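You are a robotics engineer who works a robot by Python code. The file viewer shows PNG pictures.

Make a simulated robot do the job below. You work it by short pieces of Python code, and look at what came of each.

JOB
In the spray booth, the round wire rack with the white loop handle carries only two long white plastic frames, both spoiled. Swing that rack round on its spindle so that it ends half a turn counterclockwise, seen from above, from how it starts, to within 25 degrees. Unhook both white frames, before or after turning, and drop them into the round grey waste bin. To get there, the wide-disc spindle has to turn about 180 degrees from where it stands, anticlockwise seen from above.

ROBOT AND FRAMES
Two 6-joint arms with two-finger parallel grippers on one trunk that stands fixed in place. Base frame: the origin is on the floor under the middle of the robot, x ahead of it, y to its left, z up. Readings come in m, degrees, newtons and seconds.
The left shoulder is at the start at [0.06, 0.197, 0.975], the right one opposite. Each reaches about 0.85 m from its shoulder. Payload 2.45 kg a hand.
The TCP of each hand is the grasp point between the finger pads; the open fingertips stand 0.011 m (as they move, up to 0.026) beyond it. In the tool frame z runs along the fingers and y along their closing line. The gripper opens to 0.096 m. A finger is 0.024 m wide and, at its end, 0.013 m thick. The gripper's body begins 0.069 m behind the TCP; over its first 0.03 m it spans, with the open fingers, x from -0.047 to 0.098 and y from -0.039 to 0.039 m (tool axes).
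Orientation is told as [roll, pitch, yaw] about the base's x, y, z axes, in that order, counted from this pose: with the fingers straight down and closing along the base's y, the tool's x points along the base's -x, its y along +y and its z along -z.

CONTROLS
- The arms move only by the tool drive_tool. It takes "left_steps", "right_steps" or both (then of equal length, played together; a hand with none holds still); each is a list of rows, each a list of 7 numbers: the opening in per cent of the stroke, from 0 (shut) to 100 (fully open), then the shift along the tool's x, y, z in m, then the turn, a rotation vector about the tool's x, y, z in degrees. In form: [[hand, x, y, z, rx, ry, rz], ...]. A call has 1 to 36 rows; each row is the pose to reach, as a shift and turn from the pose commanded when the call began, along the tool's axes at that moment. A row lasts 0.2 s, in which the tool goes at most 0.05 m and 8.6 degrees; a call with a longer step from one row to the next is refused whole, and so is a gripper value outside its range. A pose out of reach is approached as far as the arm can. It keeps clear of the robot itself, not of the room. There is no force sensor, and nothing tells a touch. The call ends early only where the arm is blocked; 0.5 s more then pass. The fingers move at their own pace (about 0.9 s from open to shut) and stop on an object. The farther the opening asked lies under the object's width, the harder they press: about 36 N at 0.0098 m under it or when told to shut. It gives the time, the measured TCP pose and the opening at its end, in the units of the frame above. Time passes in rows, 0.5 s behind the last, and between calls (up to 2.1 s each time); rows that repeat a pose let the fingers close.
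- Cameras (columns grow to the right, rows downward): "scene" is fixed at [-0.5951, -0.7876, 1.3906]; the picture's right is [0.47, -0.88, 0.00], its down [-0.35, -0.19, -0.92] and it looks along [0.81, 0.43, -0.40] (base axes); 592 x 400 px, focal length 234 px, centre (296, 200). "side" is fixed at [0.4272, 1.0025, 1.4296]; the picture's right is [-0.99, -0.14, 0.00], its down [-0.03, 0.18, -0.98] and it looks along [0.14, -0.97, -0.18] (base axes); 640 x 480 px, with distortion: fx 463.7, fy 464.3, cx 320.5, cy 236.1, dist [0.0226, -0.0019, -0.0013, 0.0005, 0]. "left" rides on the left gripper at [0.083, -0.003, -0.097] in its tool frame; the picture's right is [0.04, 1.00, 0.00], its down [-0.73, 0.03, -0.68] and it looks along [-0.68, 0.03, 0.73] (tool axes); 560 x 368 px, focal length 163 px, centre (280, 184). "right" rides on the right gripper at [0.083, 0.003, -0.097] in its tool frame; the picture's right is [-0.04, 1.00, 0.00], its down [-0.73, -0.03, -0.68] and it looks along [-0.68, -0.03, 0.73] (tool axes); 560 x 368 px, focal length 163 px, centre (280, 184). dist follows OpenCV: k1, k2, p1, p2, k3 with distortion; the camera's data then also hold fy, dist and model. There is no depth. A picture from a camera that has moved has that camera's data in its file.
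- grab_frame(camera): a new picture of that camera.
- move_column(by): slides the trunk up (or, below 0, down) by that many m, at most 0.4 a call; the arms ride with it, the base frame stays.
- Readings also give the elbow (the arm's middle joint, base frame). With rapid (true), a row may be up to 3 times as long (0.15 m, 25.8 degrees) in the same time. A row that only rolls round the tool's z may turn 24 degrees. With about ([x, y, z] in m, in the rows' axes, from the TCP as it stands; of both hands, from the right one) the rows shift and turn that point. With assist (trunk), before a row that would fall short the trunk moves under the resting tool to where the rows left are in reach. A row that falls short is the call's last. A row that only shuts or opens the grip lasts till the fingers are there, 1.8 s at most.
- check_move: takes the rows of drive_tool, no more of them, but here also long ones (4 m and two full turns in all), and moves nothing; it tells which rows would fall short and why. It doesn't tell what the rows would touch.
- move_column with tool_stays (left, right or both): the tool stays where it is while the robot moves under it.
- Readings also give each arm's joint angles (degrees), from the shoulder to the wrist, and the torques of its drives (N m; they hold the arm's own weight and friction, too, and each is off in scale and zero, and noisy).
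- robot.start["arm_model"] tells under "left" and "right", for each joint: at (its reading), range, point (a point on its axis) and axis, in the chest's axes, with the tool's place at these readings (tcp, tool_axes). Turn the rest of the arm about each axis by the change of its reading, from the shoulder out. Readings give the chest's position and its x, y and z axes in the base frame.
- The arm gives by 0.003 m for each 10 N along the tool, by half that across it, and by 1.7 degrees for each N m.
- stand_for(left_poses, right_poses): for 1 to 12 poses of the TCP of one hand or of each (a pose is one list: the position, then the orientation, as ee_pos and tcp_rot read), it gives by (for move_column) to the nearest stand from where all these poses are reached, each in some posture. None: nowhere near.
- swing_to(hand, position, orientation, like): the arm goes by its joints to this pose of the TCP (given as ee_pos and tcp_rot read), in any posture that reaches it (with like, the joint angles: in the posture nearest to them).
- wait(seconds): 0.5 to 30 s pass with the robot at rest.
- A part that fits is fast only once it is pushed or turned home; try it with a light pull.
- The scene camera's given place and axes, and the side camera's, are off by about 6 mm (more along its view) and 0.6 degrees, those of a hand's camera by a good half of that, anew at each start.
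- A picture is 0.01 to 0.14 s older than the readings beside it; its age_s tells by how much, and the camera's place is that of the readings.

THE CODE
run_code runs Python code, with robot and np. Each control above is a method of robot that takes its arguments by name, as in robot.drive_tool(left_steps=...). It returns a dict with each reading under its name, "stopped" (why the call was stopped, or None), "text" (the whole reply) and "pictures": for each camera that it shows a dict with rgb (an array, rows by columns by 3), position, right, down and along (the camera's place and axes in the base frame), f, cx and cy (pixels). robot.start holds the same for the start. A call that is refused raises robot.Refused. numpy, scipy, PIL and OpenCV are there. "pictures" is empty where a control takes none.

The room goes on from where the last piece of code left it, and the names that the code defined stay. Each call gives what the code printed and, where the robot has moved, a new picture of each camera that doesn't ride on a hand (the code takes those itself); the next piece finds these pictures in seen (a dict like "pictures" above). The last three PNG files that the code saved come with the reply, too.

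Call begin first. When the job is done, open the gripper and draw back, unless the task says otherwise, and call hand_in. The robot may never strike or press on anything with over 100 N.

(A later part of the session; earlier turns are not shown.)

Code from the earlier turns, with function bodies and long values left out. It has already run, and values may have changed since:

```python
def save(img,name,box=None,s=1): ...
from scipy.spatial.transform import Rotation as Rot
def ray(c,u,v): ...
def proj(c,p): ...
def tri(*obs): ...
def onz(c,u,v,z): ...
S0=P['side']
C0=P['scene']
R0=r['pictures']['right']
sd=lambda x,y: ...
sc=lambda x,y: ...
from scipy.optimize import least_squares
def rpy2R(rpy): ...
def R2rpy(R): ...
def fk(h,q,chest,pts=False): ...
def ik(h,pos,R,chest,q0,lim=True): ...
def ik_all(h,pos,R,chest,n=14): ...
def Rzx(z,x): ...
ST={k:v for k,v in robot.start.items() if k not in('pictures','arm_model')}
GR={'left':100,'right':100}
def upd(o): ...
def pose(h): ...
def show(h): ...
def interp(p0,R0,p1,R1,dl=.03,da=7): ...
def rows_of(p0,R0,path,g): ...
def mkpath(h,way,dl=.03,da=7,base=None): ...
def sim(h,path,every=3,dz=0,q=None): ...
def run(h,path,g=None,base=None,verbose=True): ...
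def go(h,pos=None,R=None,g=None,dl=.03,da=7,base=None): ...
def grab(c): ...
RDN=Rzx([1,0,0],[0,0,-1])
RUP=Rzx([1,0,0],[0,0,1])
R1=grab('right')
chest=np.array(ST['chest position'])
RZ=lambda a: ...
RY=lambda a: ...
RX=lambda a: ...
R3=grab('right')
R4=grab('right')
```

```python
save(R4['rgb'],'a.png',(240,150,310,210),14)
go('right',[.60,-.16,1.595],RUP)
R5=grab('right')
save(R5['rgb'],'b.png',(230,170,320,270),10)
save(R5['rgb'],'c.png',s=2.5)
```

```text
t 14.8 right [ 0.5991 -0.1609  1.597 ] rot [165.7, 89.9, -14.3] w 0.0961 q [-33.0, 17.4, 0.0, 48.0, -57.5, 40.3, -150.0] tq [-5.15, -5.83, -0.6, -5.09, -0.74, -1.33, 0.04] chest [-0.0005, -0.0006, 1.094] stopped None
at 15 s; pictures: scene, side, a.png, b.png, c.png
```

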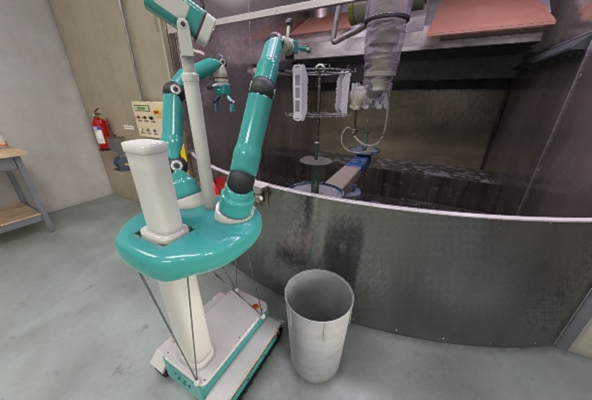

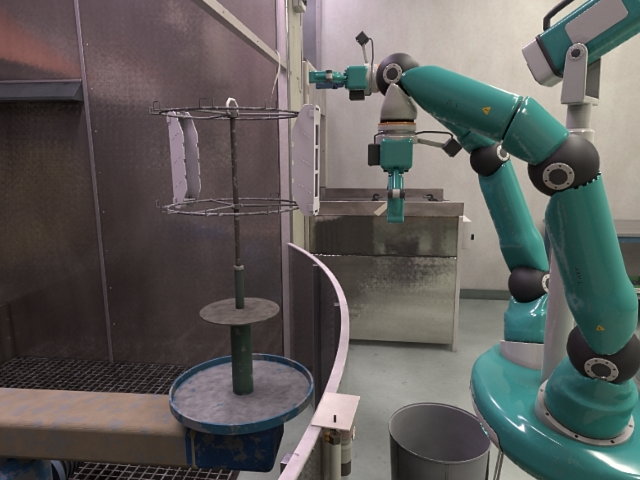

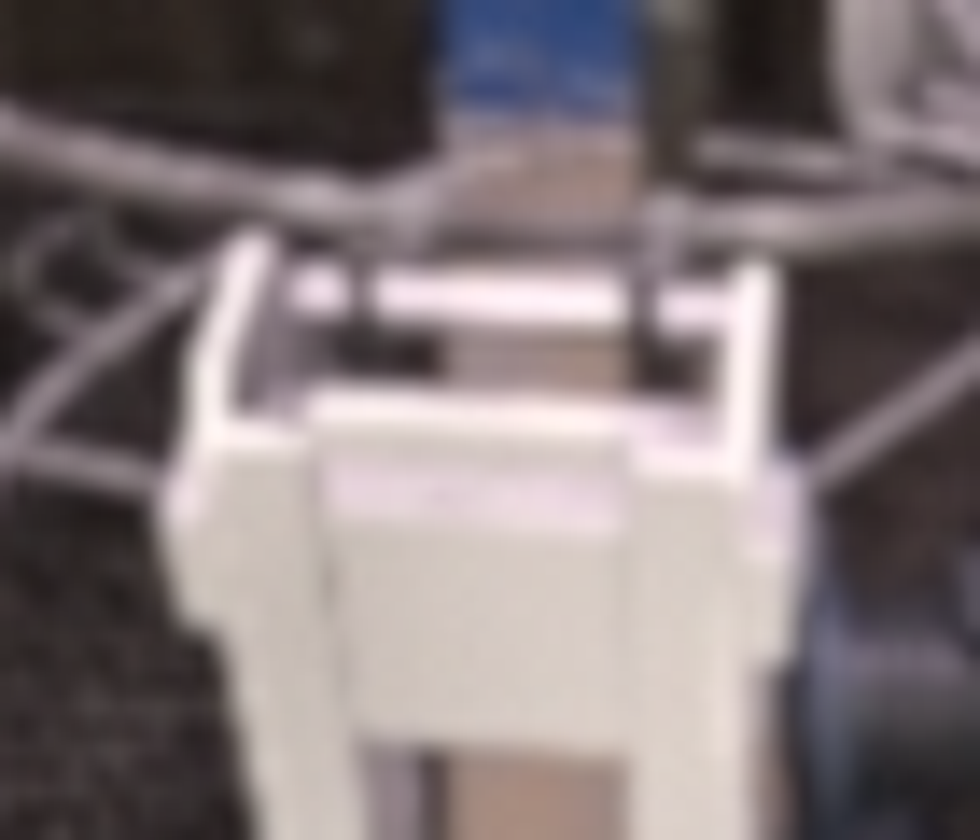

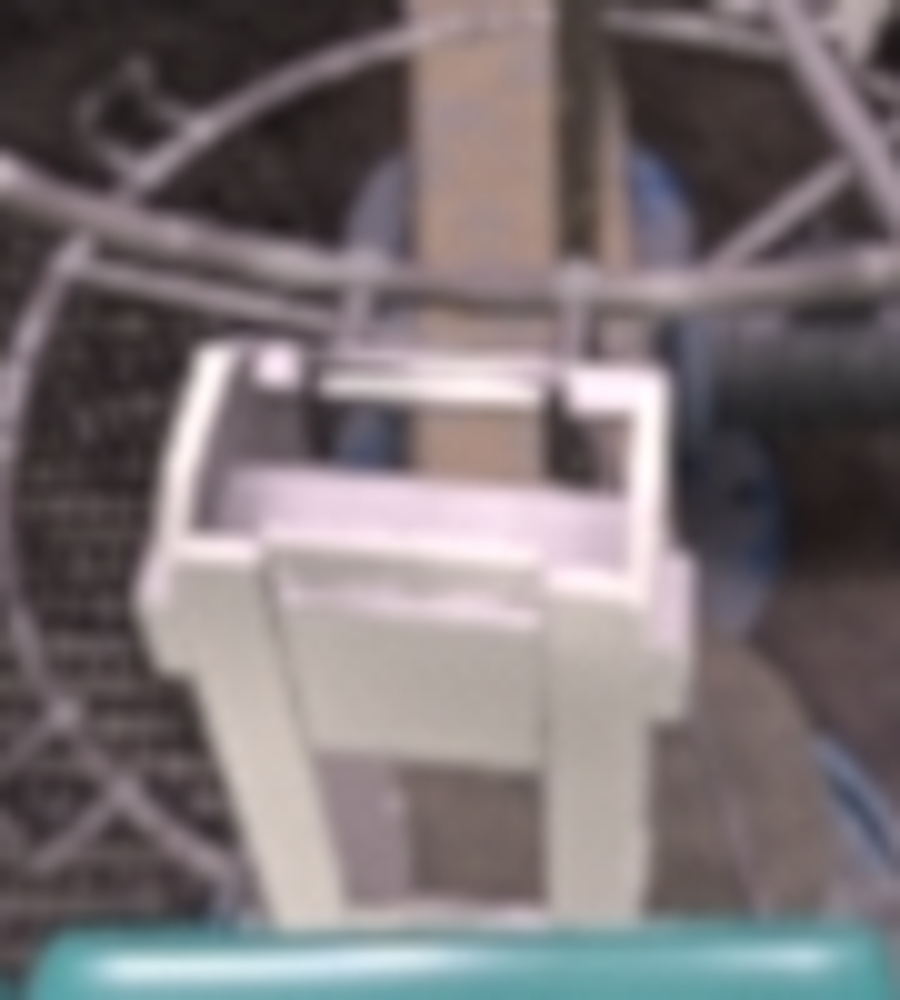

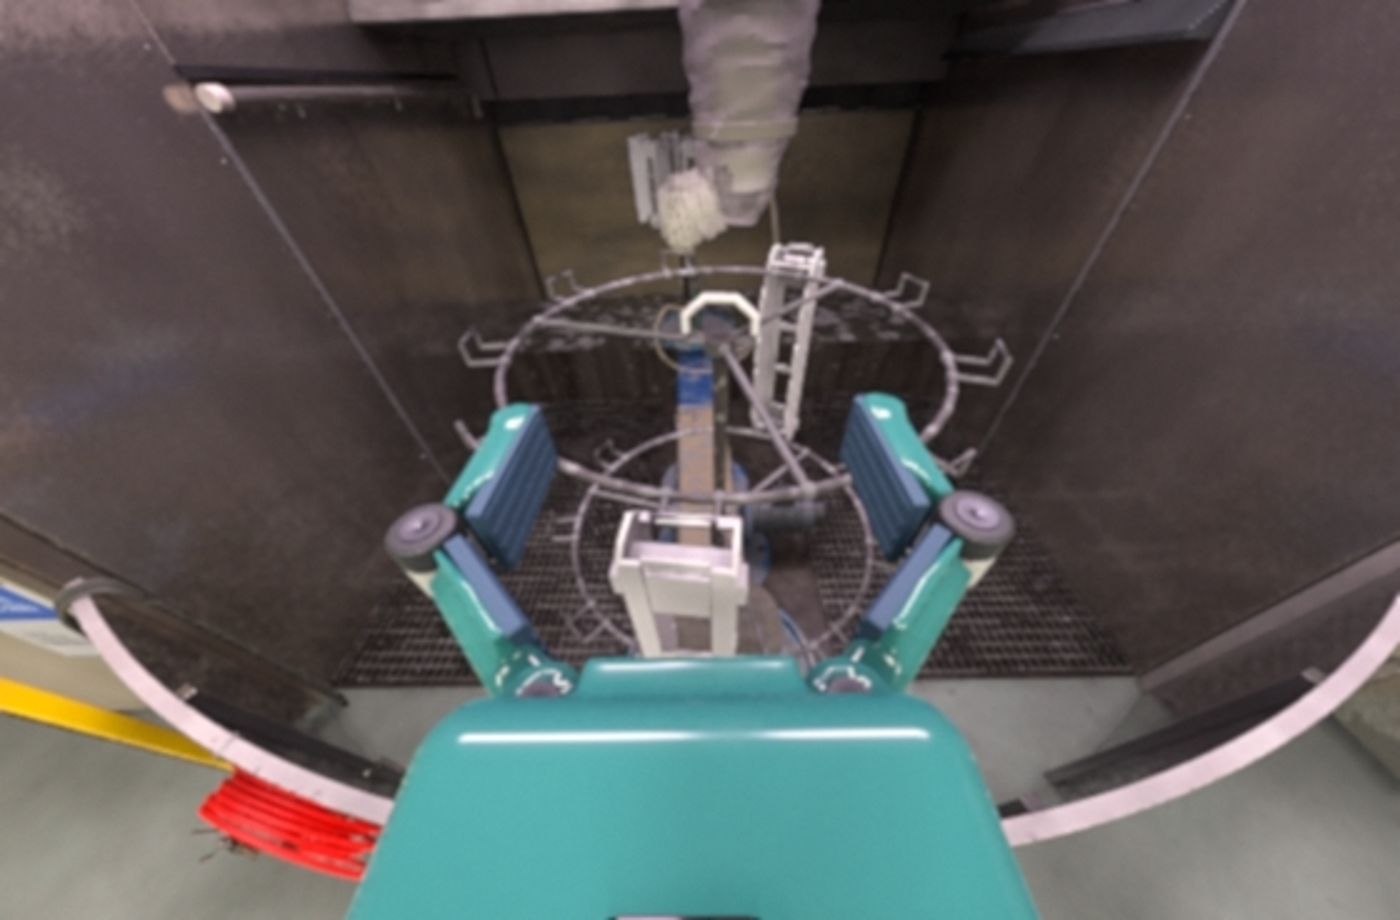

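```python
a4=lambda x,y:(R4,240+x/14,150+y/14)
a5=lambda x,y:(R5,230+x/10,170+y/10)
f=lambda c,x,y:(c,x/2.5,y/2.5)
fl=lambda c,x,y:(c,560-x/2.5,368-y/2.5)
z1=lambda x,y:(R1,560-(200+x/5),368-(150+y/5))
for n,o in {
 'front top L':[a4(205,435),a5(175,545),f(R3,583,208)],
 'front top R':[a4(755,470),a5(650,590),f(R3,740,208)],
 'wall top back L':[a4(252,238),a5(215,348),f(R3,600,183)],
 'wall top back R':[a4(760,268),a5(655,378),f(R3,735,181)],
 'bar L':[a4(300,290),a5(265,365)],
 'bar R':[a4(720,312),a5(615,392)],
 'hook top L':[a4(365,258),a5(312,365)],
 'hook top R':[a4(640,272),a5(553,380)],
 'hook ring L':[a4(400,205),a5(360,270)],
 'hook ring R':[a4(665,212),a5(572,277)],
 'front bot L':[f(R4,668,650),f(R3,655,595),z1(243,945)],
 'front bot R':[f(R4,730,655),f(R3,730,602),z1(493,938)],
 'hub':[f(R3,713,160),f(R4,715,300),f(R5,718,340)],
 'loop top':[f(R3,718,93),f(R4,720,260),f(R5,720,297)],
 'spoke near':[f(R3,818,209),f(R4,795,407),f(R5,810,490)],
 'spoke left':[f(R3,515,158),f(R4,552,289),f(R5,538,320)],
 'spoke far':[f(R3,845,137),f(R4,822,258),f(R5,838,284)],
}.items(): print(n,*tri(*o))
save(R3['rgb'],'a.png',(150,25,440,105),5)
save(R5['rgb'],'b.png',(290,85,420,185),10)
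```

```text
front top L [ 0.5976 -0.1246  1.5362] [0.0013, 0.0005, 0.0008]
front top R [ 0.5916 -0.1745  1.5353] [0.0014, 0.001, 0.0021]
wall top back L [ 0.6215 -0.1266  1.5397] [0.0007, 0.0, 0.0008]
wall top back R [ 0.6158 -0.1758  1.539 ] [0.0008, 0.0003, 0.0007]
bar L [ 0.6304 -0.1288  1.5259] [0.0006, 0.0006]
bar R [ 0.6249 -0.172   1.5258] [0.0, 0.0]
hook top L [ 0.6208 -0.1371  1.5372] [0.0003, 0.0003]
hook top R [ 0.6186 -0.1642  1.5362] [0.0004, 0.0004]
hook ring L [ 0.648  -0.1387  1.5237] [0.001, 0.001]
hook ring R [ 0.6463 -0.1672  1.523 ] [0.0002, 0.0002]
front bot L [ 0.6036 -0.1197  1.2771] [0.0046, 0.0011, 0.0057]
front bot R [ 0.5976 -0.1756  1.2758] [0.0015, 0.0007, 0.0009]
hub [ 0.8203 -0.1718  1.5236] [0.0013, 0.0026, 0.0013]
loop top [ 0.815  -0.1753  1.5606] [0.0019, 0.0013, 0.0005]
spoke near [ 0.6482 -0.2149  1.5231] [0.0004, 0.0011, 0.0008]
spoke left [ 0.8645 -0.0073  1.5262] [0.0012, 0.003, 0.0018]
spoke far [ 0.9298 -0.297   1.5242] [0.0027, 0.0049, 0.0024]
at 15 s; pictures: a.png, b.png
```

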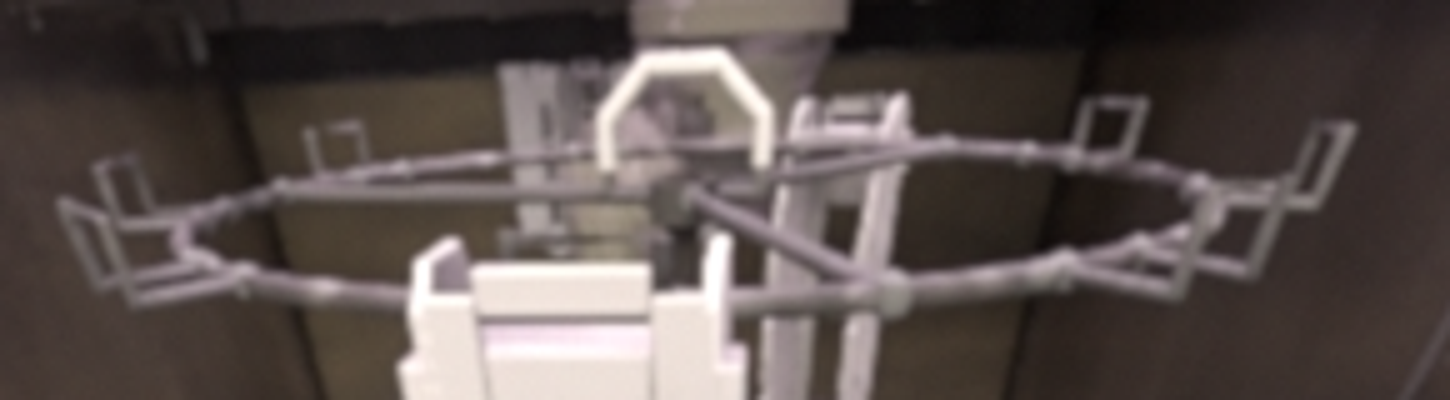

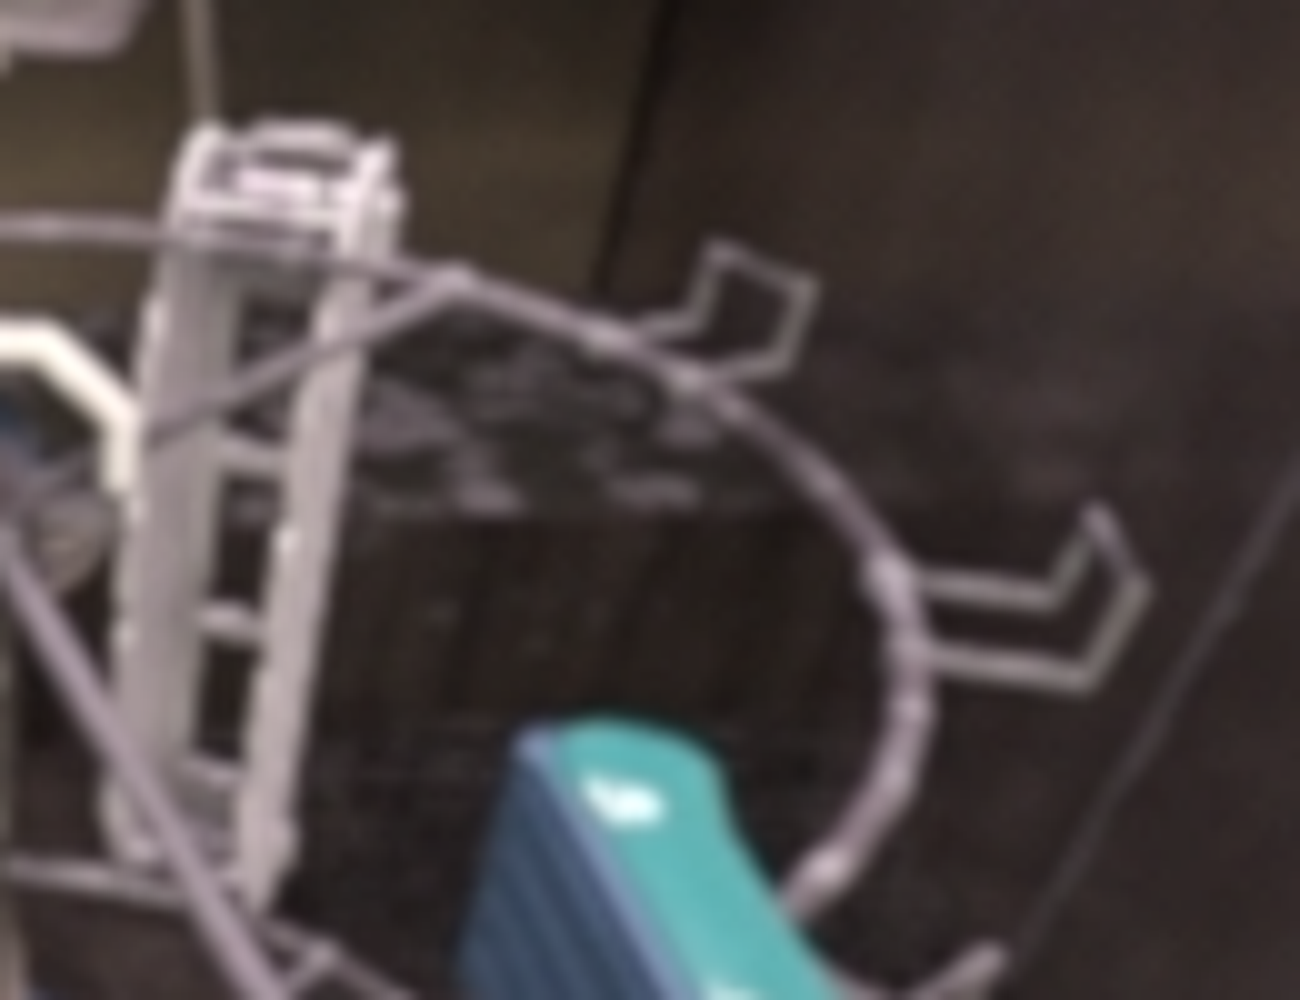

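```python
Rq=RZ(40)@RUP
path=mkpath('right',[([.50,-.18,1.595],RUP),([.50,-.24,1.47],RZ(20)@RUP),([.53,-.27,1.30],Rq)])
sim('right',path,2)
```

```text
0 [ 0.574 -0.166  1.596] [ -34.   12.    0.   56.  -61.   40. -145.] err 0.0 jump 8
2 [ 0.525 -0.175  1.596] [ -38.    3.    0.   67.  -67.   42. -140.] err 0.0 jump 5
4 [ 0.5   -0.192  1.57 ] [ -35.   -5.    0.   79.  -63.   35. -141.] err 0.0 jump 9
6 [ 0.5   -0.216  1.52 ] [ -21.  -12.    0.   92.  -34.   17. -166.] err 0.0 jump 20
7 [ 0.5   -0.228  1.495] [ -17.  -14.    0.   98.  -27.   11. -172.] err 1.37 jump 6
8 [ 0.5  -0.24  1.47] [ -14.  -15.    0.  104.  -27.    5. -172.] err 3.06 jump 6
9 [ 0.505 -0.245  1.442] [   2.  -13.    0.  103. -109.  -25.  -91.] err 0.0 jump 82
10 [ 0.51  -0.25   1.413] [   8.  -11.    0.  105. -100.  -33. -102.] err 0.0 jump 11
12 [ 0.52  -0.26   1.357] [  17.   -6.    0.  108.  -93.  -47. -114.] err 0.0 jump 7
14 [ 0.53 -0.27  1.3 ] [  24.    2.    0.  108.  -93.  -59. -122.] err 0.0 jump 6
at 15 s; pictures: none, as the robot has not moved
```

```python
RG=RZ(-6.3)@RUP
path=mkpath('right',[([.53,-.143,1.595],RG),([.545,-.144,1.38],RG)])
sim('right',path,2)
run('right',path)
R6=grab('right')
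save(R6['rgb'],'a.png',s=2.5);save(R6['rgb'],'b.png',(230,110,330,240),8)
# bin rim fit
obs=[(C0,200+x/4,150+y/4) for x,y in [(340,575),(470,478),(615,590),(490,688),(375,510),(575,520),(385,655),(580,660)]]
obs+=[(S0,150+x/3,240+y/3) for x,y in [(716,555),(830,489),(900,665),(760,630),(760,503),(940,510)]]
obs+=[(R0,x/1.5,(y-552)/1.5) for x,y in [(315,643),(365,580),(250,610),(220,565),(350,625)]]
def res(v):
    return [np.linalg.norm(onz(c,u,w,v[2])[:2]-v[:2])-v[3] for c,u,w in obs]
s=least_squares(res,[.235,-.47,.49,.15]);print(s.x,s.fun)
```

```text
0 [ 0.576 -0.155  1.596] [ -37.   14.    0.   55.  -66.   43. -141.] err 0.0 jump 9
2 [ 0.53  -0.143  1.595] [ -44.    9.    0.   64.  -79.   52. -130.] err 0.0 jump 5
4 [ 0.534 -0.143  1.541] [ -42.    4.    0.   81.  -88.   48. -115.] err 0.0 jump 8
6 [ 0.538 -0.144  1.487] [ -39.    2.    0.   94.  -99.   45. -100.] err 0.0 jump 7
8 [ 0.541 -0.144  1.434] [ -36.    1.    0.  105. -110.   45.  -85.] err 0.0 jump 7
10 [ 0.545 -0.144  1.38 ] [ -33.    2.    0.  115. -121.   47.  -70.] err 0.0 jump 7
t 17.6 right [ 0.5457 -0.1441  1.3795] rot [87.3, 89.9, -99.0] w 0.0961 q [-32.7, 1.4, 0.0, 114.4, -120.9, 46.7, -70.7] tq [-4.27, -3.86, -0.71, -7.16, -1.19, 0.29, -0.05] chest [-0.0002, -0.0005, 1.094] stopped None
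[ 0.2351 -0.4689  0.4987  0.1667] [ 0.0013  0.0081  0.0037 -0.0026  0.0004  0.0019 -0.0011 -0.0001 -0.0045 -0.0039 -0.0002  0.0082 -0.0074  0.0032 -0.0031 -0.0067  0.0024  0.004
 -0.0034]
at 18 s; pictures: scene, side, a.png, b.png
```

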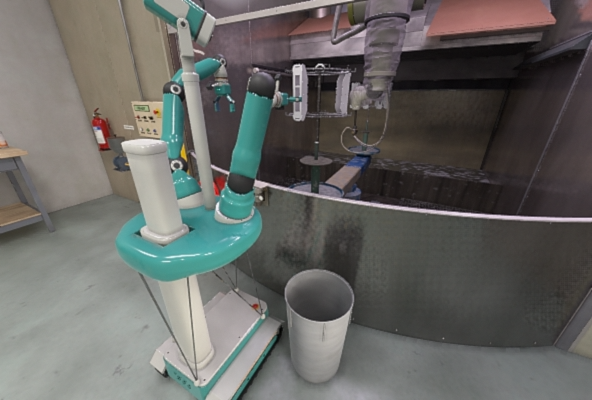

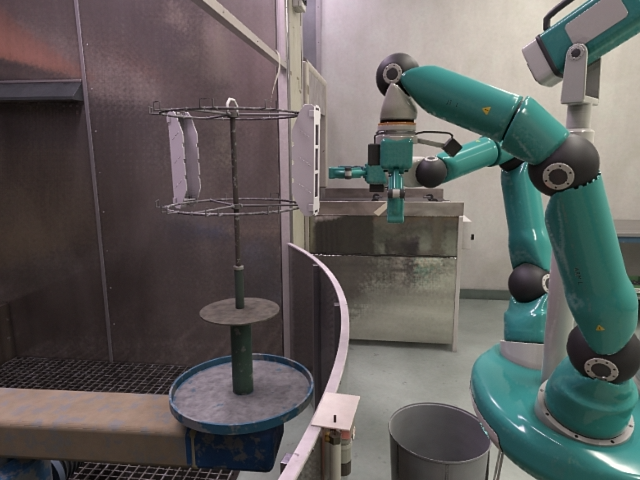

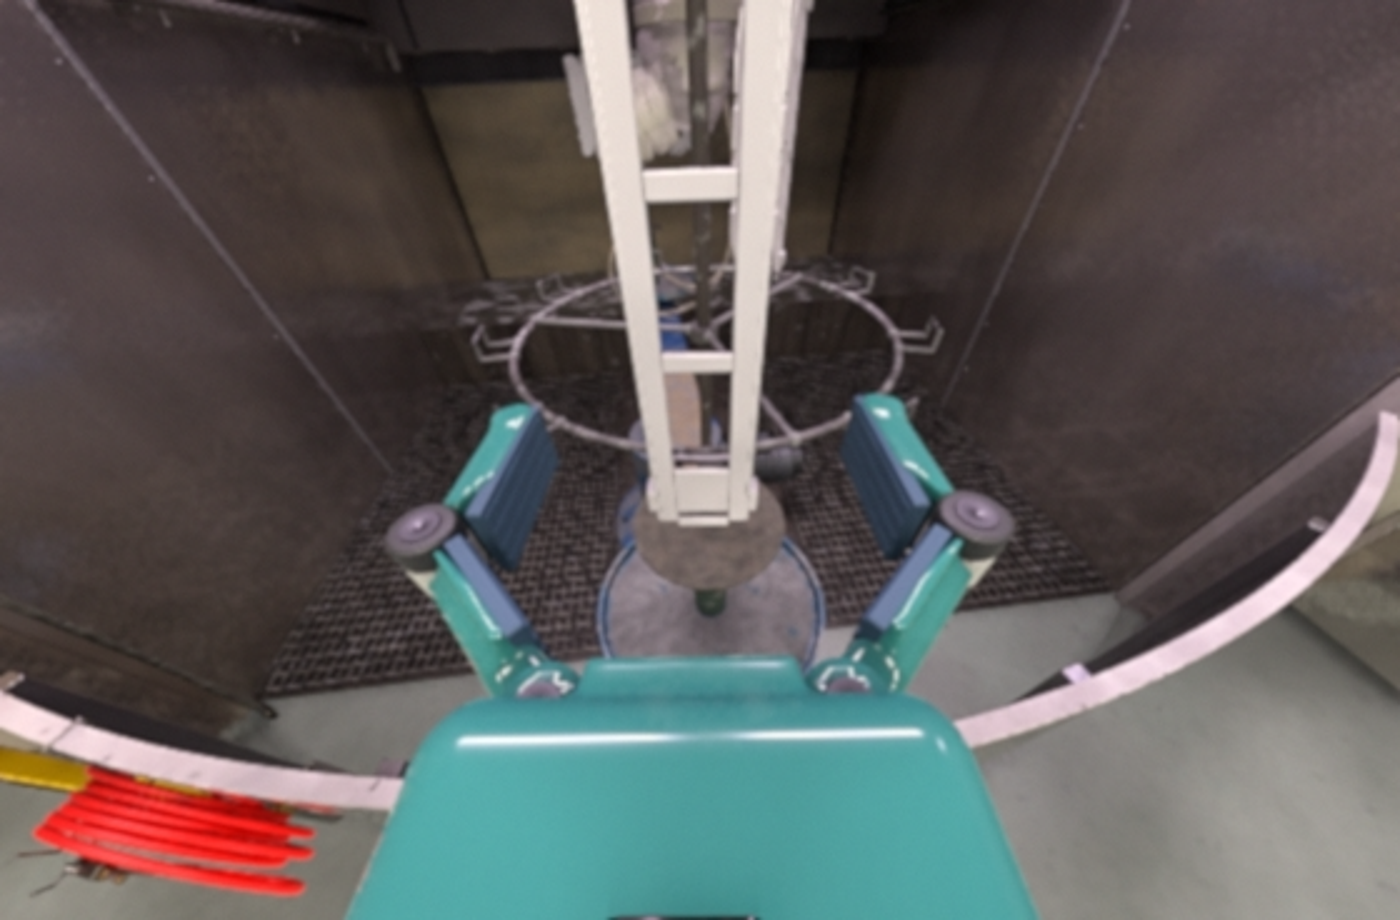

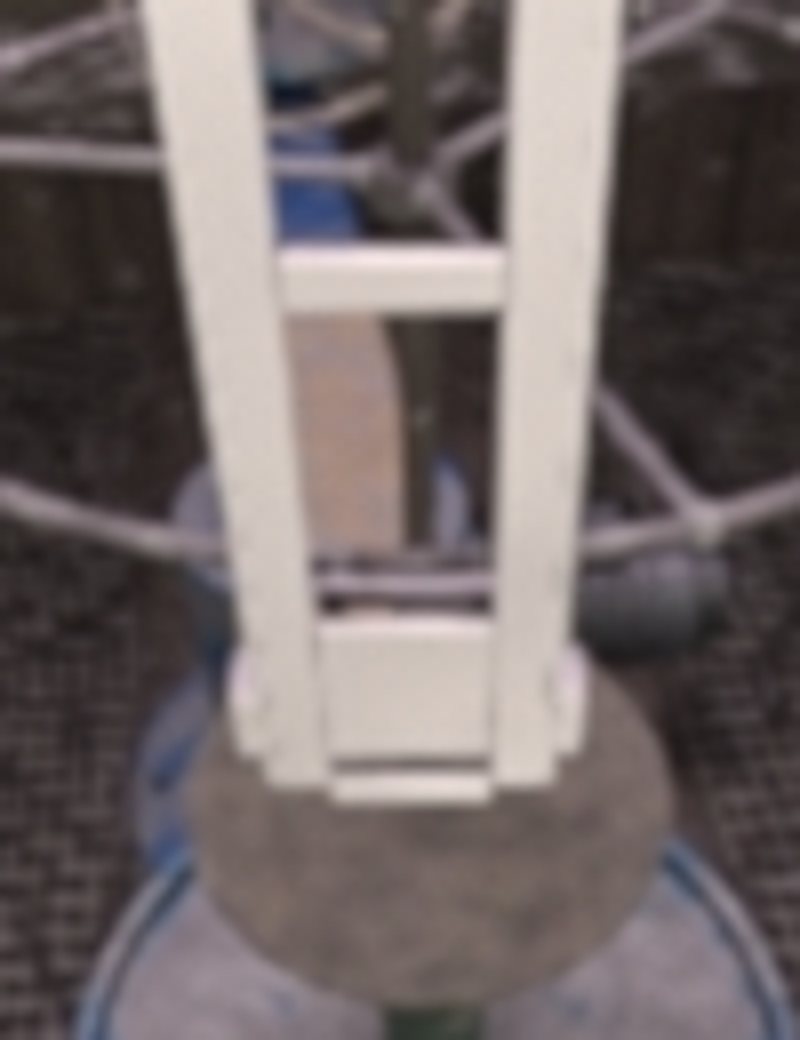

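```python
def onx(c,u,v,x):
    o,d=ray(c,u,v);return o+d*(x-o[0])/d[0]
print(onx(R6,280,110+585/8,.629),onx(R6,280,110+603/8,.62),onz(R6,280,110+562/8,1.289))
for v,pts in [(184,(607,776)),(362,(632,760))]:
    print([onx(R6,u/2.5,v/2.5,x) for u,x in zip(pts,(.6,.594))])
BIN=np.array([.235,-.469,.5])
for dz in [0,-.15,-.25]:
  ch=np.array([0,0,.974+dz])
  for th in [30,50]:
    for ps in [0,-45,-90]:
        R=RZ(ps)@RY(th)@RUP
        for q in ik_all('right',BIN+[0,0,.09],R,ch,8):
            p_,R_,pts=fk('right',q,ch,True)
            print(dz,th,ps,q.round(0),'elbow',pts[3].round(2),'wrist',pts[5].round(2))
```

```text
[ 0.629  -0.1488  1.299 ] [ 0.62   -0.148   1.3029] [ 0.6468 -0.1504  1.289 ]
[array([ 0.6   , -0.1225,  1.4415]), array([ 0.594 , -0.1733,  1.4397])]
[array([ 0.6   , -0.1211,  1.3815]), array([ 0.594 , -0.1722,  1.3798])]
0 30 0 [ 93.  63.   0. 117.  98.  62. -23.] elbow [ 0.04 -0.53  0.98] wrist [ 0.04 -0.47  0.7 ]
0 30 0 [ 93.  63.   0. 117. -82. -62. 157.] elbow [ 0.04 -0.53  0.98] wrist [ 0.04 -0.47  0.7 ]
0 30 -45 [  80.   74.    0.  134.  -29. -100.  152.] elbow [ 0.12 -0.52  0.92] wrist [ 0.1  -0.33  0.7 ]
0 30 -90 [  44.   77.    0.  129. -134.   98.   18.] elbow [ 0.3  -0.43  0.94] wrist [ 0.24 -0.28  0.7 ]
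0 50 0 [ 84.  53.   0. 126. 117.  43. -28.] elbow [ 0.09 -0.53  1.04] wrist [ 0.09 -0.47  0.76]
0 50 0 [ 84.  53.   0. 126. -63. -43. 152.] elbow [ 0.09 -0.53  1.04] wrist [ 0.09 -0.47  0.76]
0 50 -45 [ 72.  60.   0. 139. -13. -74. 158.] elbow [ 0.15 -0.52  1.  ] wrist [ 0.13 -0.37  0.76]
0 50 -90 [  48.   62.    0.  135. -143.   73.   12.] elbow [ 0.27 -0.46  1.01] wrist [ 0.24 -0.33  0.76]
-0.15 30 0 [ 93.  35.   0. 136.  94.  61. -13.] elbow [ 0.05 -0.49  0.99] wrist [ 0.04 -0.47  0.7 ]
-0.15 30 0 [ 93.  35.   0. 136. -86. -61. 167.] elbow [ 0.05 -0.49  0.99] wrist [ 0.04 -0.47  0.7 ]
-0.15 50 0 [ 83.  23.   0. 140. 101.  38.  -6.] elbow [ 0.08 -0.45  1.05] wrist [ 0.09 -0.47  0.76]
-0.25 30 0 [ 94.  14.   0. 142.  85.  61.   4.] elbow [ 0.05 -0.41  0.98] wrist [ 0.04 -0.47  0.7 ]
-0.25 50 0 [  82.    2.    0.  141. -104.  -38. -153.] elbow [ 0.07 -0.36  1.02] wrist [ 0.09 -0.47  0.76]
-0.25 50 0 [ 82.   2.   0. 141.  76.  38.  27.] elbow [ 0.07 -0.36  1.02] wrist [ 0.09 -0.47  0.76]
at 18 s; pictures: none, as the robot has not moved
```

```python
ch=np.array(ST['chest position'])
qa,e=ik('right',np.array([.50,-.139,1.43]),RG,ch,ST['right_joint angles']);print(qa,e)
RD=RZ(0)@RY(30)@RUP
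qb,e=ik('right',BIN+[0,0,.35],RD,ch,[93,63,0,117,98,62,-23]);print(qb,e)
qc,e=ik('right',BIN+[0,0,.08],RD,ch,qb);print(qc,e)
def trace(qs,ch,n=10):
    for q0,q1 in zip(qs[:-1],qs[1:]):
        for t in np.linspace(0,1,n+1):
            q=np.array(q0)+(np.array(q1)-np.array(q0))*t;p_,R_,pts=fk('right',q,ch,True)
            print(q.round(0),'tcp',p_.round(2),'z',R_[:,2].round(2),'x',R_[:,0].round(2),'el',pts[3].round(2),'wr',pts[5].round(2))
trace([qa,qb],ch)
trace([qb,qc],ch,3)
```

```text
[ -41.1364   -4.3479    0.      111.6392 -108.0082   50.2977  -85.2748] 1.253374151058677e-12
[ 93.1038  37.2329   0.     135.6525  94.2663  61.1876 -14.8114] 1.44681793889884e-11
[ 92.3969  84.8795   0.      90.7258  96.4576  61.3715 -17.9069] 2.902333193092553e-14
[ -41.   -4.    0.  112. -108.   50.  -85.] tcp [ 0.5  -0.14  1.43] z [ 0.99 -0.11  0.  ] x [0. 0. 1.] el [ 0.07 -0.31  1.41] wr [ 0.28 -0.11  1.43]
[-28.  -0.   0. 114. -88.  51. -78.] tcp [ 0.52 -0.22  1.29] z [ 0.86 -0.31 -0.41] x [ 0.3  -0.36  0.89] el [ 0.09 -0.3   1.42] wr [ 0.33 -0.15  1.38]
[-14.   4.   0. 116. -68.  52. -71.] tcp [ 0.49 -0.28  1.16] z [ 0.54 -0.39 -0.75] x [ 0.31 -0.73  0.6 ] el [ 0.12 -0.3   1.41] wr [ 0.37 -0.2   1.33]
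[ -1.   8.   0. 119. -47.  54. -64.] tcp [ 0.43 -0.32  1.06] z [ 0.16 -0.28 -0.95] x [ 0.02 -0.96  0.29] el [ 0.14 -0.31  1.4 ] wr [ 0.39 -0.26  1.27]
[ 13.  12.   0. 121. -27.  55. -57.] tcp [ 0.35 -0.32  0.99] z [-0.16 -0.01 -0.99] x [-0.44 -0.9   0.08] el [ 0.16 -0.33  1.39] wr [ 0.39 -0.32  1.21]
[ 26.  16.   0. 124.  -7.  56. -50.] tcp [ 0.3  -0.3   0.96] z [-0.28  0.36 -0.89] x [-0.84 -0.54  0.05] el [ 0.17 -0.36  1.37] wr [ 0.36 -0.38  1.15]
[ 39.  21.   0. 126.  13.  57. -43.] tcp [ 0.28 -0.28  0.94] z [-0.17  0.68 -0.72] x [-0.98 -0.01  0.22] el [ 0.18 -0.39  1.35] wr [ 0.32 -0.43  1.1 ]
[ 53.  25.   0. 128.  34.  58. -36.] tcp [ 0.29 -0.28  0.93] z [ 0.14  0.83 -0.54] x [-0.76  0.44  0.48] el [ 0.16 -0.43  1.32] wr [ 0.26 -0.46  1.05]
[ 66.  29.   0. 131.  54.  59. -29.] tcp [ 0.3  -0.32  0.92] z [ 0.51  0.74 -0.43] x [-0.28  0.62  0.73] el [ 0.14 -0.46  1.29] wr [ 0.19 -0.48  1.01]
[ 80.  33.   0. 133.  74.  60. -22.] tcp [ 0.29 -0.39  0.89] z [ 0.8   0.43 -0.42] x [0.22 0.44 0.87] el [ 0.1  -0.48  1.27] wr [ 0.12 -0.49  0.98]
[ 93.  37.   0. 136.  94.  61. -15.] tcp [ 0.23 -0.47  0.85] z [ 0.87 -0.   -0.5 ] x [0.5  0.   0.87] el [ 0.05 -0.5   1.25] wr [ 0.04 -0.47  0.96]
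[ 93.  37.   0. 136.  94.  61. -15.] tcp [ 0.23 -0.47  0.85] z [ 0.87 -0.   -0.5 ] x [0.5  0.   0.87] el [ 0.05 -0.5   1.25] wr [ 0.04 -0.47  0.96]
[ 93.  53.   0. 121.  95.  61. -16.] tcp [ 0.23 -0.49  0.76] z [ 0.87 -0.   -0.5 ] x [ 0.5  -0.    0.87] el [ 0.04 -0.53  1.16] wr [ 0.04 -0.49  0.87]
[ 93.  69.   0. 106.  96.  61. -17.] tcp [ 0.23 -0.49  0.67] z [ 0.87 -0.   -0.5 ] x [ 0.5  -0.    0.87] el [ 0.04 -0.53  1.07] wr [ 0.04 -0.49  0.78]
[ 92.  85.   0.  91.  96.  61. -18.] tcp [ 0.24 -0.47  0.58] z [ 0.87 -0.   -0.5 ] x [0.5  0.   0.87] el [ 0.05 -0.51  0.97] wr [ 0.04 -0.47  0.69]
at 18 s; pictures: none, as the robot has not moved
```

```python
def carry_way():
    return [([.44,-.25,1.25],RZ(-10)@RY(50)@RUP),([.40,-.45,1.08],RZ(-10)@RY(65)@RUP),([.30,-.50,.92],RZ(0)@RY(45)@RUP),(BIN+[0,0,.25],RD)]
path=mkpath('right',carry_way(),base=(np.array([.50,-.139,1.43]),RG))
sim('right',path,2,q=qa)
print(len(path))
```

```text
0 [ 0.492 -0.153  1.408] [-40.  -7.   0. 113. -99.  49. -92.] err 0.0 jump 9
2 [ 0.478 -0.181  1.362] [ -37.  -10.    0.  114.  -82.   49. -105.] err 0.0 jump 9
4 [ 0.462 -0.208  1.318] [ -31.  -12.    0.  114.  -65.   50. -119.] err 0.0 jump 8
6 [ 0.448 -0.236  1.272] [ -24.  -12.    0.  113.  -51.   52. -132.] err 0.0 jump 7
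8 [ 0.436 -0.272  1.231] [ -14.  -13.    0.  115.  -41.   50. -144.] err 0.0 jump 6
10 [ 0.427 -0.317  1.193] [  -1.  -13.    0.  118.  -34.   43. -157.] err 0.0 jump 7
12 [ 0.418 -0.361  1.156] [  11.  -12.    0.  119.  -26.   38. -172.] err 0.0 jump 8
13 [ 0.413 -0.383  1.137] [  15.  -10.    0.  120.  -27.   36. -172.] err 0.81 jump 4
14 [ 0.409 -0.406  1.118] [  19.   -8.    0.  121.  -29.   34. -172.] err 1.6 jump 4
15 [ 0.404 -0.428  1.099] [  22.   -6.    0.  121.  -31.   32. -172.] err 2.31 jump 4
16 [ 0.4  -0.45  1.08] [  26.   -3.    0.  121.  -33.   30. -172.] err 2.95 jump 4
17 [ 0.386 -0.457  1.057] [  31.   -4.    0.  127.  -37.   20. -172.] err 3.32 jump 10
18 [ 0.371 -0.464  1.034] [  37.   -3.    0.  133.  -42.    8. -172.] err 3.53 jump 11
19 [ 0.357 -0.471  1.011] [  50.   -1.    0.  129. -136.  -18.  -89.] err 0.0 jump 93
20 [ 0.343 -0.479  0.989] [  57.    2.    0.  132. -111.  -20. -120.] err 0.0 jump 31
21 [ 0.329 -0.486  0.966] [  63.    6.    0.  134.  -97.  -26. -141.] err 0.0 jump 21
22 [ 0.314 -0.493  0.943] [  69.   11.    0.  134.  -90.  -32. -155.] err 0.0 jump 14
24 [ 0.291 -0.496  0.896] [  77.   21.    0.  134.  -84.  -42. -172.] err 0.22 jump 8
25 [ 0.281 -0.491  0.871] [  80.   26.    0.  131.  -87.  -44. -172.] err 1.33 jump 5
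26 [ 0.272 -0.487  0.847] [  82.   31.    0.  129.  -90.  -47. -172.] err 2.36 jump 5
27 [ 0.263 -0.482  0.823] [  85.   36.    0.  125.  -93.  -50. -172.] err 3.3 jump 5
28 [ 0.254 -0.478  0.799] [  87.   42.    0.  121.  -96.  -52. -172.] err 4.12 jump 6
29 [ 0.244 -0.473  0.774] [  89.   47.    0.  117.  -99.  -55. -172.] err 4.82 jump 6
30 [ 0.235 -0.469  0.75 ] [  91.   54.    0.  112. -101.  -58. -172.] err 5.39 jump 6
31
at 18 s; pictures: none, as the robot has not moved
```

```python
Q1=np.array([10,-2,0,108,-95,50,-75.]);Q2=np.array([65,22,0,108,0,50,-48.]);Q3=np.array([90,38,0,122,90,58,-18.])
trace([qa,Q1,Q2,Q3,qc],ch,4)
print(onz(R0,280,(755-552)/1.5,.88),tri((S0,150+530/3,240+458/3),(R0,548/1.5,(765-552)/1.5)))
```

```text
[ -41.   -4.    0.  112. -108.   50.  -85.] tcp [ 0.5  -0.14  1.43] z [ 0.99 -0.11  0.  ] x [0. 0. 1.] el [ 0.07 -0.31  1.41] wr [ 0.28 -0.11  1.43]
[ -28.   -4.    0.  111. -105.   50.  -83.] tcp [ 0.53 -0.23  1.39] z [ 0.94 -0.32 -0.11] x [ 0.09 -0.1   0.99] el [ 0.07 -0.31  1.41] wr [ 0.32 -0.16  1.41]
[ -16.   -3.    0.  110. -102.   50.  -80.] tcp [ 0.53 -0.33  1.35] z [ 0.84 -0.5  -0.22] x [ 0.13 -0.22  0.97] el [ 0.08 -0.31  1.41] wr [ 0.35 -0.22  1.39]
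[ -3.  -3.   0. 109. -98.  50. -78.] tcp [ 0.51 -0.43  1.3 ] z [ 0.68 -0.66 -0.32] x [ 0.12 -0.33  0.94] el [ 0.08 -0.31  1.41] wr [ 0.36 -0.28  1.37]
[ 10.  -2.   0. 108. -95.  50. -75.] tcp [ 0.47 -0.52  1.26] z [ 0.49 -0.77 -0.4 ] x [ 0.06 -0.43  0.9 ] el [ 0.08 -0.32  1.41] wr [ 0.36 -0.35  1.35]
[ 10.  -2.   0. 108. -95.  50. -75.] tcp [ 0.47 -0.52  1.26] z [ 0.49 -0.77 -0.4 ] x [ 0.06 -0.43  0.9 ] el [ 0.08 -0.32  1.41] wr [ 0.36 -0.35  1.35]
[ 24.   4.   0. 108. -71.  50. -68.] tcp [ 0.4  -0.56  1.13] z [ 0.17 -0.65 -0.74] x [-0.18 -0.76  0.63] el [ 0.11 -0.33  1.4 ] wr [ 0.37 -0.41  1.29]
[ 38.  10.   0. 108. -48.  50. -62.] tcp [ 0.33 -0.56  1.02] z [-0.09 -0.35 -0.93] x [-0.59 -0.74  0.33] el [ 0.13 -0.36  1.38] wr [ 0.35 -0.48  1.23]
[ 51.  16.   0. 108. -24.  50. -55.] tcp [ 0.27 -0.53  0.95] z [-0.15  0.04 -0.99] x [-0.93 -0.34  0.13] el [ 0.14 -0.4   1.35] wr [ 0.3  -0.54  1.16]
[ 65.  22.   0. 108.   0.  50. -48.] tcp [ 0.23 -0.51  0.9 ] z [ 0.    0.34 -0.94] x [-0.96  0.27  0.1 ] el [ 0.13 -0.43  1.33] wr [ 0.23 -0.59  1.1 ]
[ 65.  22.   0. 108.   0.  50. -48.] tcp [ 0.23 -0.51  0.9 ] z [ 0.    0.34 -0.94] x [-0.96  0.27  0.1 ] el [ 0.13 -0.43  1.33] wr [ 0.23 -0.59  1.1 ]
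[ 71.  26.   0. 112.  22.  52. -40.] tcp [ 0.24 -0.47  0.88] z [ 0.25  0.52 -0.82] x [-0.69  0.69  0.23] el [ 0.12 -0.45  1.31] wr [ 0.19 -0.59  1.06]
[ 78.  30.   0. 115.  45.  54. -33.] tcp [ 0.26 -0.46  0.87] z [ 0.53  0.51 -0.67] x [-0.25  0.85  0.46] el [ 0.1  -0.47  1.28] wr [ 0.14 -0.58  1.02]
[ 84.  34.   0. 118.  68.  56. -26.] tcp [ 0.27 -0.49  0.86] z [ 0.76  0.32 -0.57] x [0.2  0.71 0.67] el [ 0.08 -0.49  1.26] wr [ 0.1  -0.56  0.99]
[ 90.  38.   0. 122.  90.  58. -18.] tcp [ 0.25 -0.54  0.84] z [ 0.85  0.   -0.53] x [0.5  0.31 0.81] el [ 0.06 -0.5   1.24] wr [ 0.06 -0.54  0.96]
[ 90.  38.   0. 122.  90.  58. -18.] tcp [ 0.25 -0.54  0.84] z [ 0.85  0.   -0.53] x [0.5  0.31 0.81] el [ 0.06 -0.5   1.24] wr [ 0.06 -0.54  0.96]
[ 91.  50.   0. 114.  92.  59. -18.] tcp [ 0.24 -0.54  0.78] z [ 0.85  0.   -0.52] x [0.51 0.23 0.83] el [ 0.06 -0.52  1.18] wr [ 0.06 -0.54  0.89]
[ 91.  61.   0. 106.  93.  60. -18.] tcp [ 0.24 -0.53  0.71] z [ 0.86  0.   -0.51] x [0.51 0.16 0.85] el [ 0.05 -0.53  1.11] wr [ 0.05 -0.53  0.82]
[ 92.  73.   0.  99.  95.  61. -18.] tcp [ 0.24 -0.51  0.64] z [ 0.86  0.   -0.51] x [0.5  0.08 0.86] el [ 0.05 -0.53  1.04] wr [ 0.05 -0.51  0.75]
[ 92.  85.   0.  91.  96.  61. -18.] tcp [ 0.24 -0.47  0.58] z [ 0.87 -0.   -0.5 ] x [0.5  0.   0.87] el [ 0.05 -0.51  0.97] wr [ 0.04 -0.47  0.69]
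[ 0.5383 -0.2012  0.88  ] (array([0.5552, 0.0361, 0.8892]), [0.0072, 0.0072])
at 18 s; pictures: none, as the robot has not moved
```

```python
n1=RG[:,2]
G1=np.array([.5965,-.148,1.46])+n1*.021
run('right',mkpath('right',[(G1-n1*.07,RG),(G1,RG)],dl=.02))
R7=grab('right');save(R7['rgb'],'a.png',s=2.5)
```

```text
t 19.9 right [ 0.6151 -0.1495  1.46  ] rot [70.8, 89.8, -115.5] w 0.0961 q [-29.9, 11.2, 0.0, 86.4, -103.7, 37.1, -94.6] tq [-4.97, -5.9, -0.69, -6.6, -1.22, -0.18, 0.02] chest [-0.0004, -0.0005, 1.094] stopped None
at 20 s; pictures: scene, side, a.png
```

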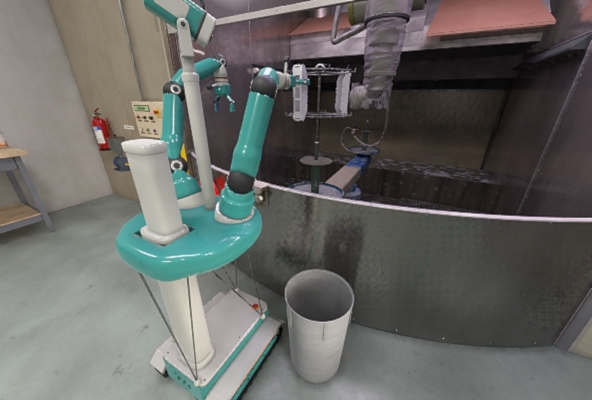

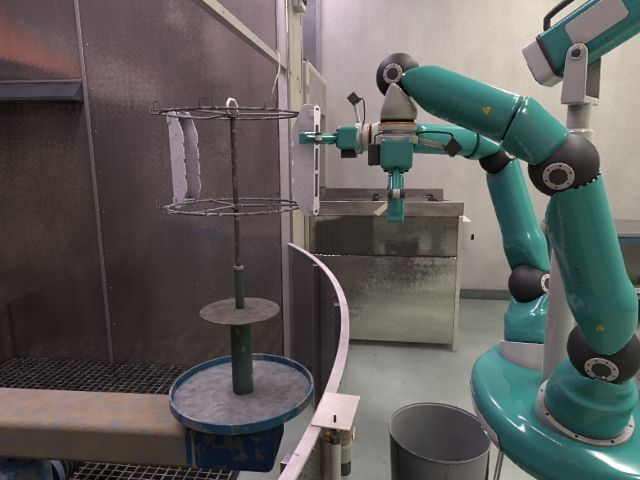

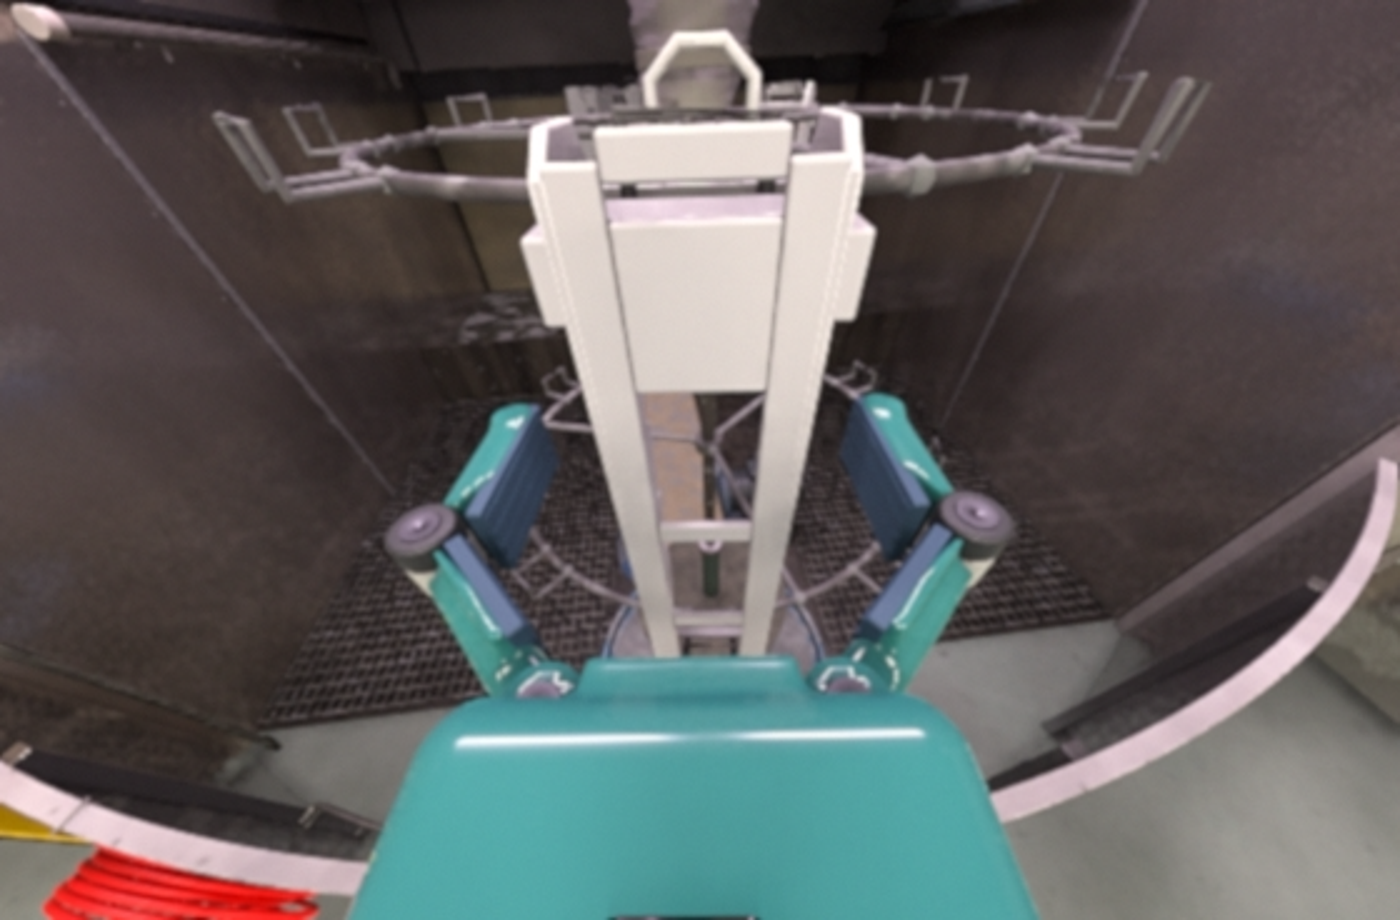

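```python
def hold(h,g,n=5):
    GR[h]=g;o=upd(robot.drive_tool(**{h+'_steps':[[g,0,0,0,0,0,0]]*n}));show(h);return o
hold('right',62,3)
hold('right',45,4)
R8=grab('right')
def rel(h,d,n=3):
    p,R=pose(h);d=np.array(d,float)
    return run(h,[(p+d*i/n,R) for i in range(1,n+1)])
rel('right',[0,0,.012],3)
R9=grab('right')
save(np.vstack([R8['rgb'][:260,140:420],R9['rgb'][:260,140:420]]),'a.png',s=3)
```

```text
t 21.1 right [ 0.6154 -0.1498  1.46  ] rot [61.4, 89.8, -124.7] w 0.0601 q [-29.9, 11.1, 0.0, 86.4, -103.6, 37.1, -94.8] tq [-5.02, -5.6, -0.71, -6.91, -1.16, -0.23, -0.02] chest [0.0006, 0.0007, 1.0942] stopped None
t 22.5 right [ 0.6164 -0.1495  1.4598] rot [57.4, 89.8, -128.8] w 0.0519 q [-29.9, 11.2, 0.0, 86.2, -103.5, 37.0, -94.9] tq [-4.79, -5.81, -0.69, -6.78, -1.1, -0.16, -0.01] chest [0.0005, 0.0007, 1.0942] stopped None
t 23.5 right [ 0.617  -0.1491  1.4717] rot [36.0, 89.7, -150.3] w 0.0519 q [-30.4, 11.7, 0.0, 83.3, -100.0, 37.0, -99.1] tq [-5.76, -5.84, -0.75, -7.52, -1.42, -0.33, 0.05] chest [0.0007, 0.0006, 1.0942] stopped None
at 24 s; pictures: scene, side, a.png
```

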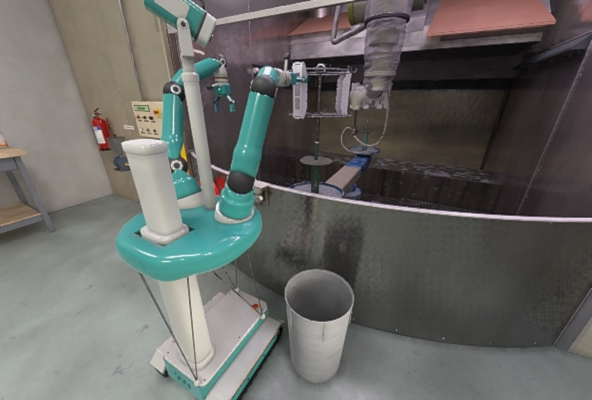

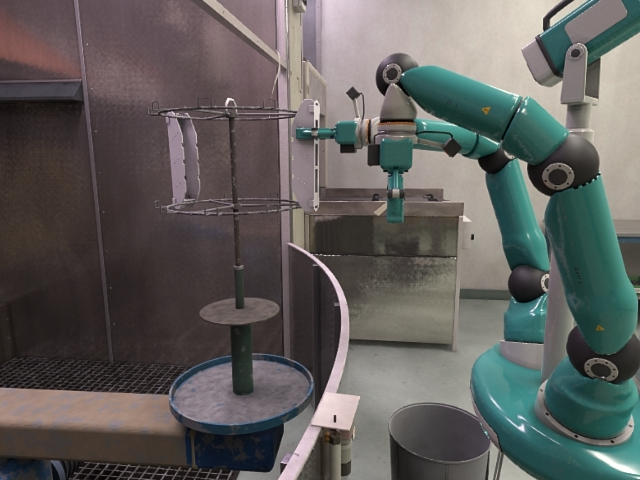

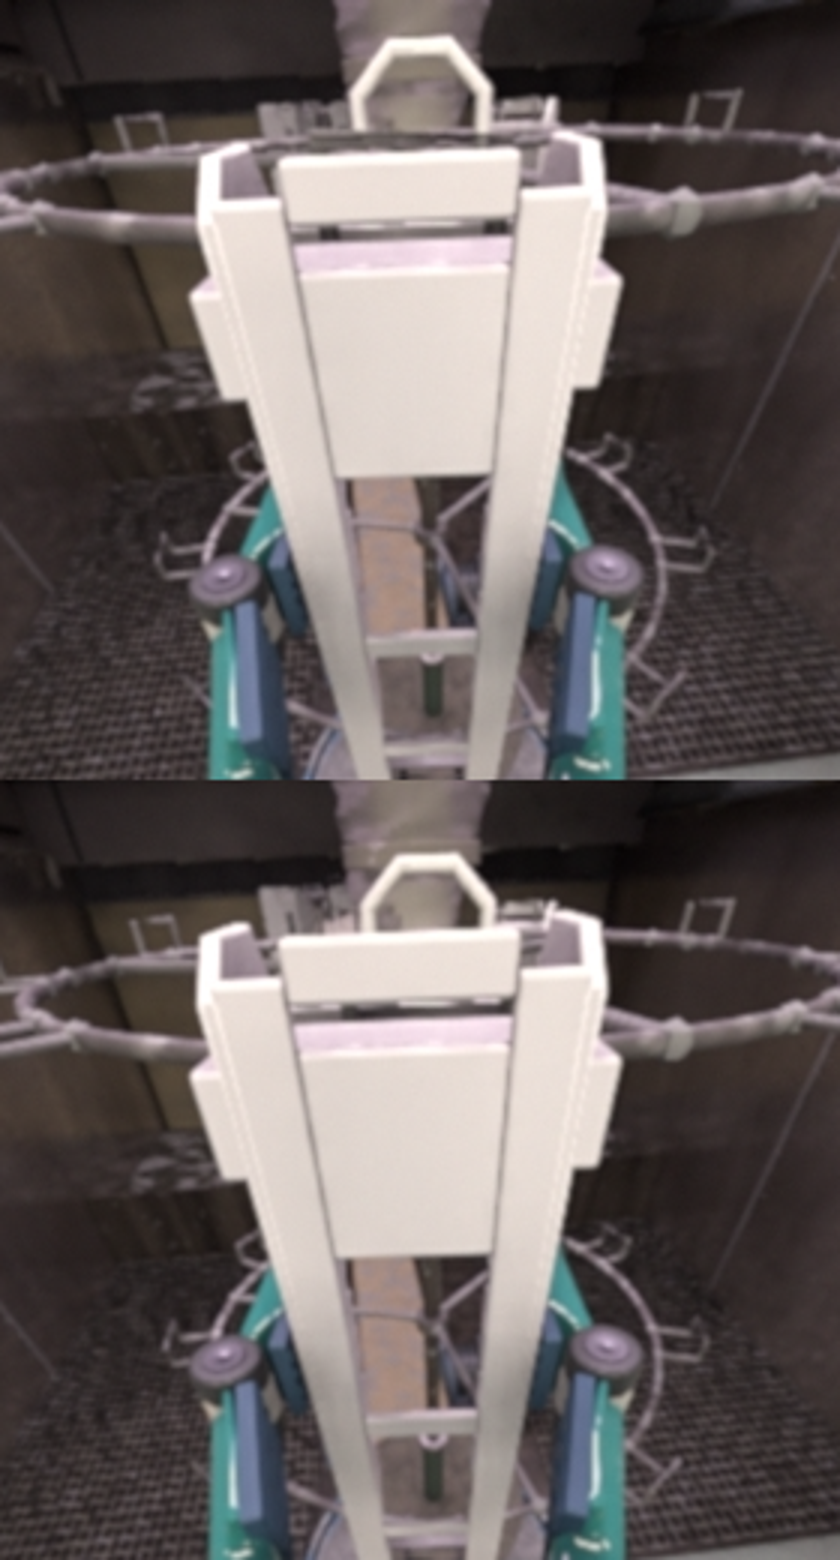

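```python
S1=grab('side')
a=np.asarray(S0['rgb'])[85:235,140:340];b=np.asarray(S1['rgb'])[85:235,140:340]
save(np.vstack([a,b]),'a.png',s=5)
g=lambda x:x.mean(2)
save(np.dstack([g(S0['rgb']),g(S1['rgb']),g(S1['rgb'])])[85:440,130:350].clip(0,160)*1.59,'b.png',s=4)
```

```text
at 24 s; pictures: a.png, b.png
```

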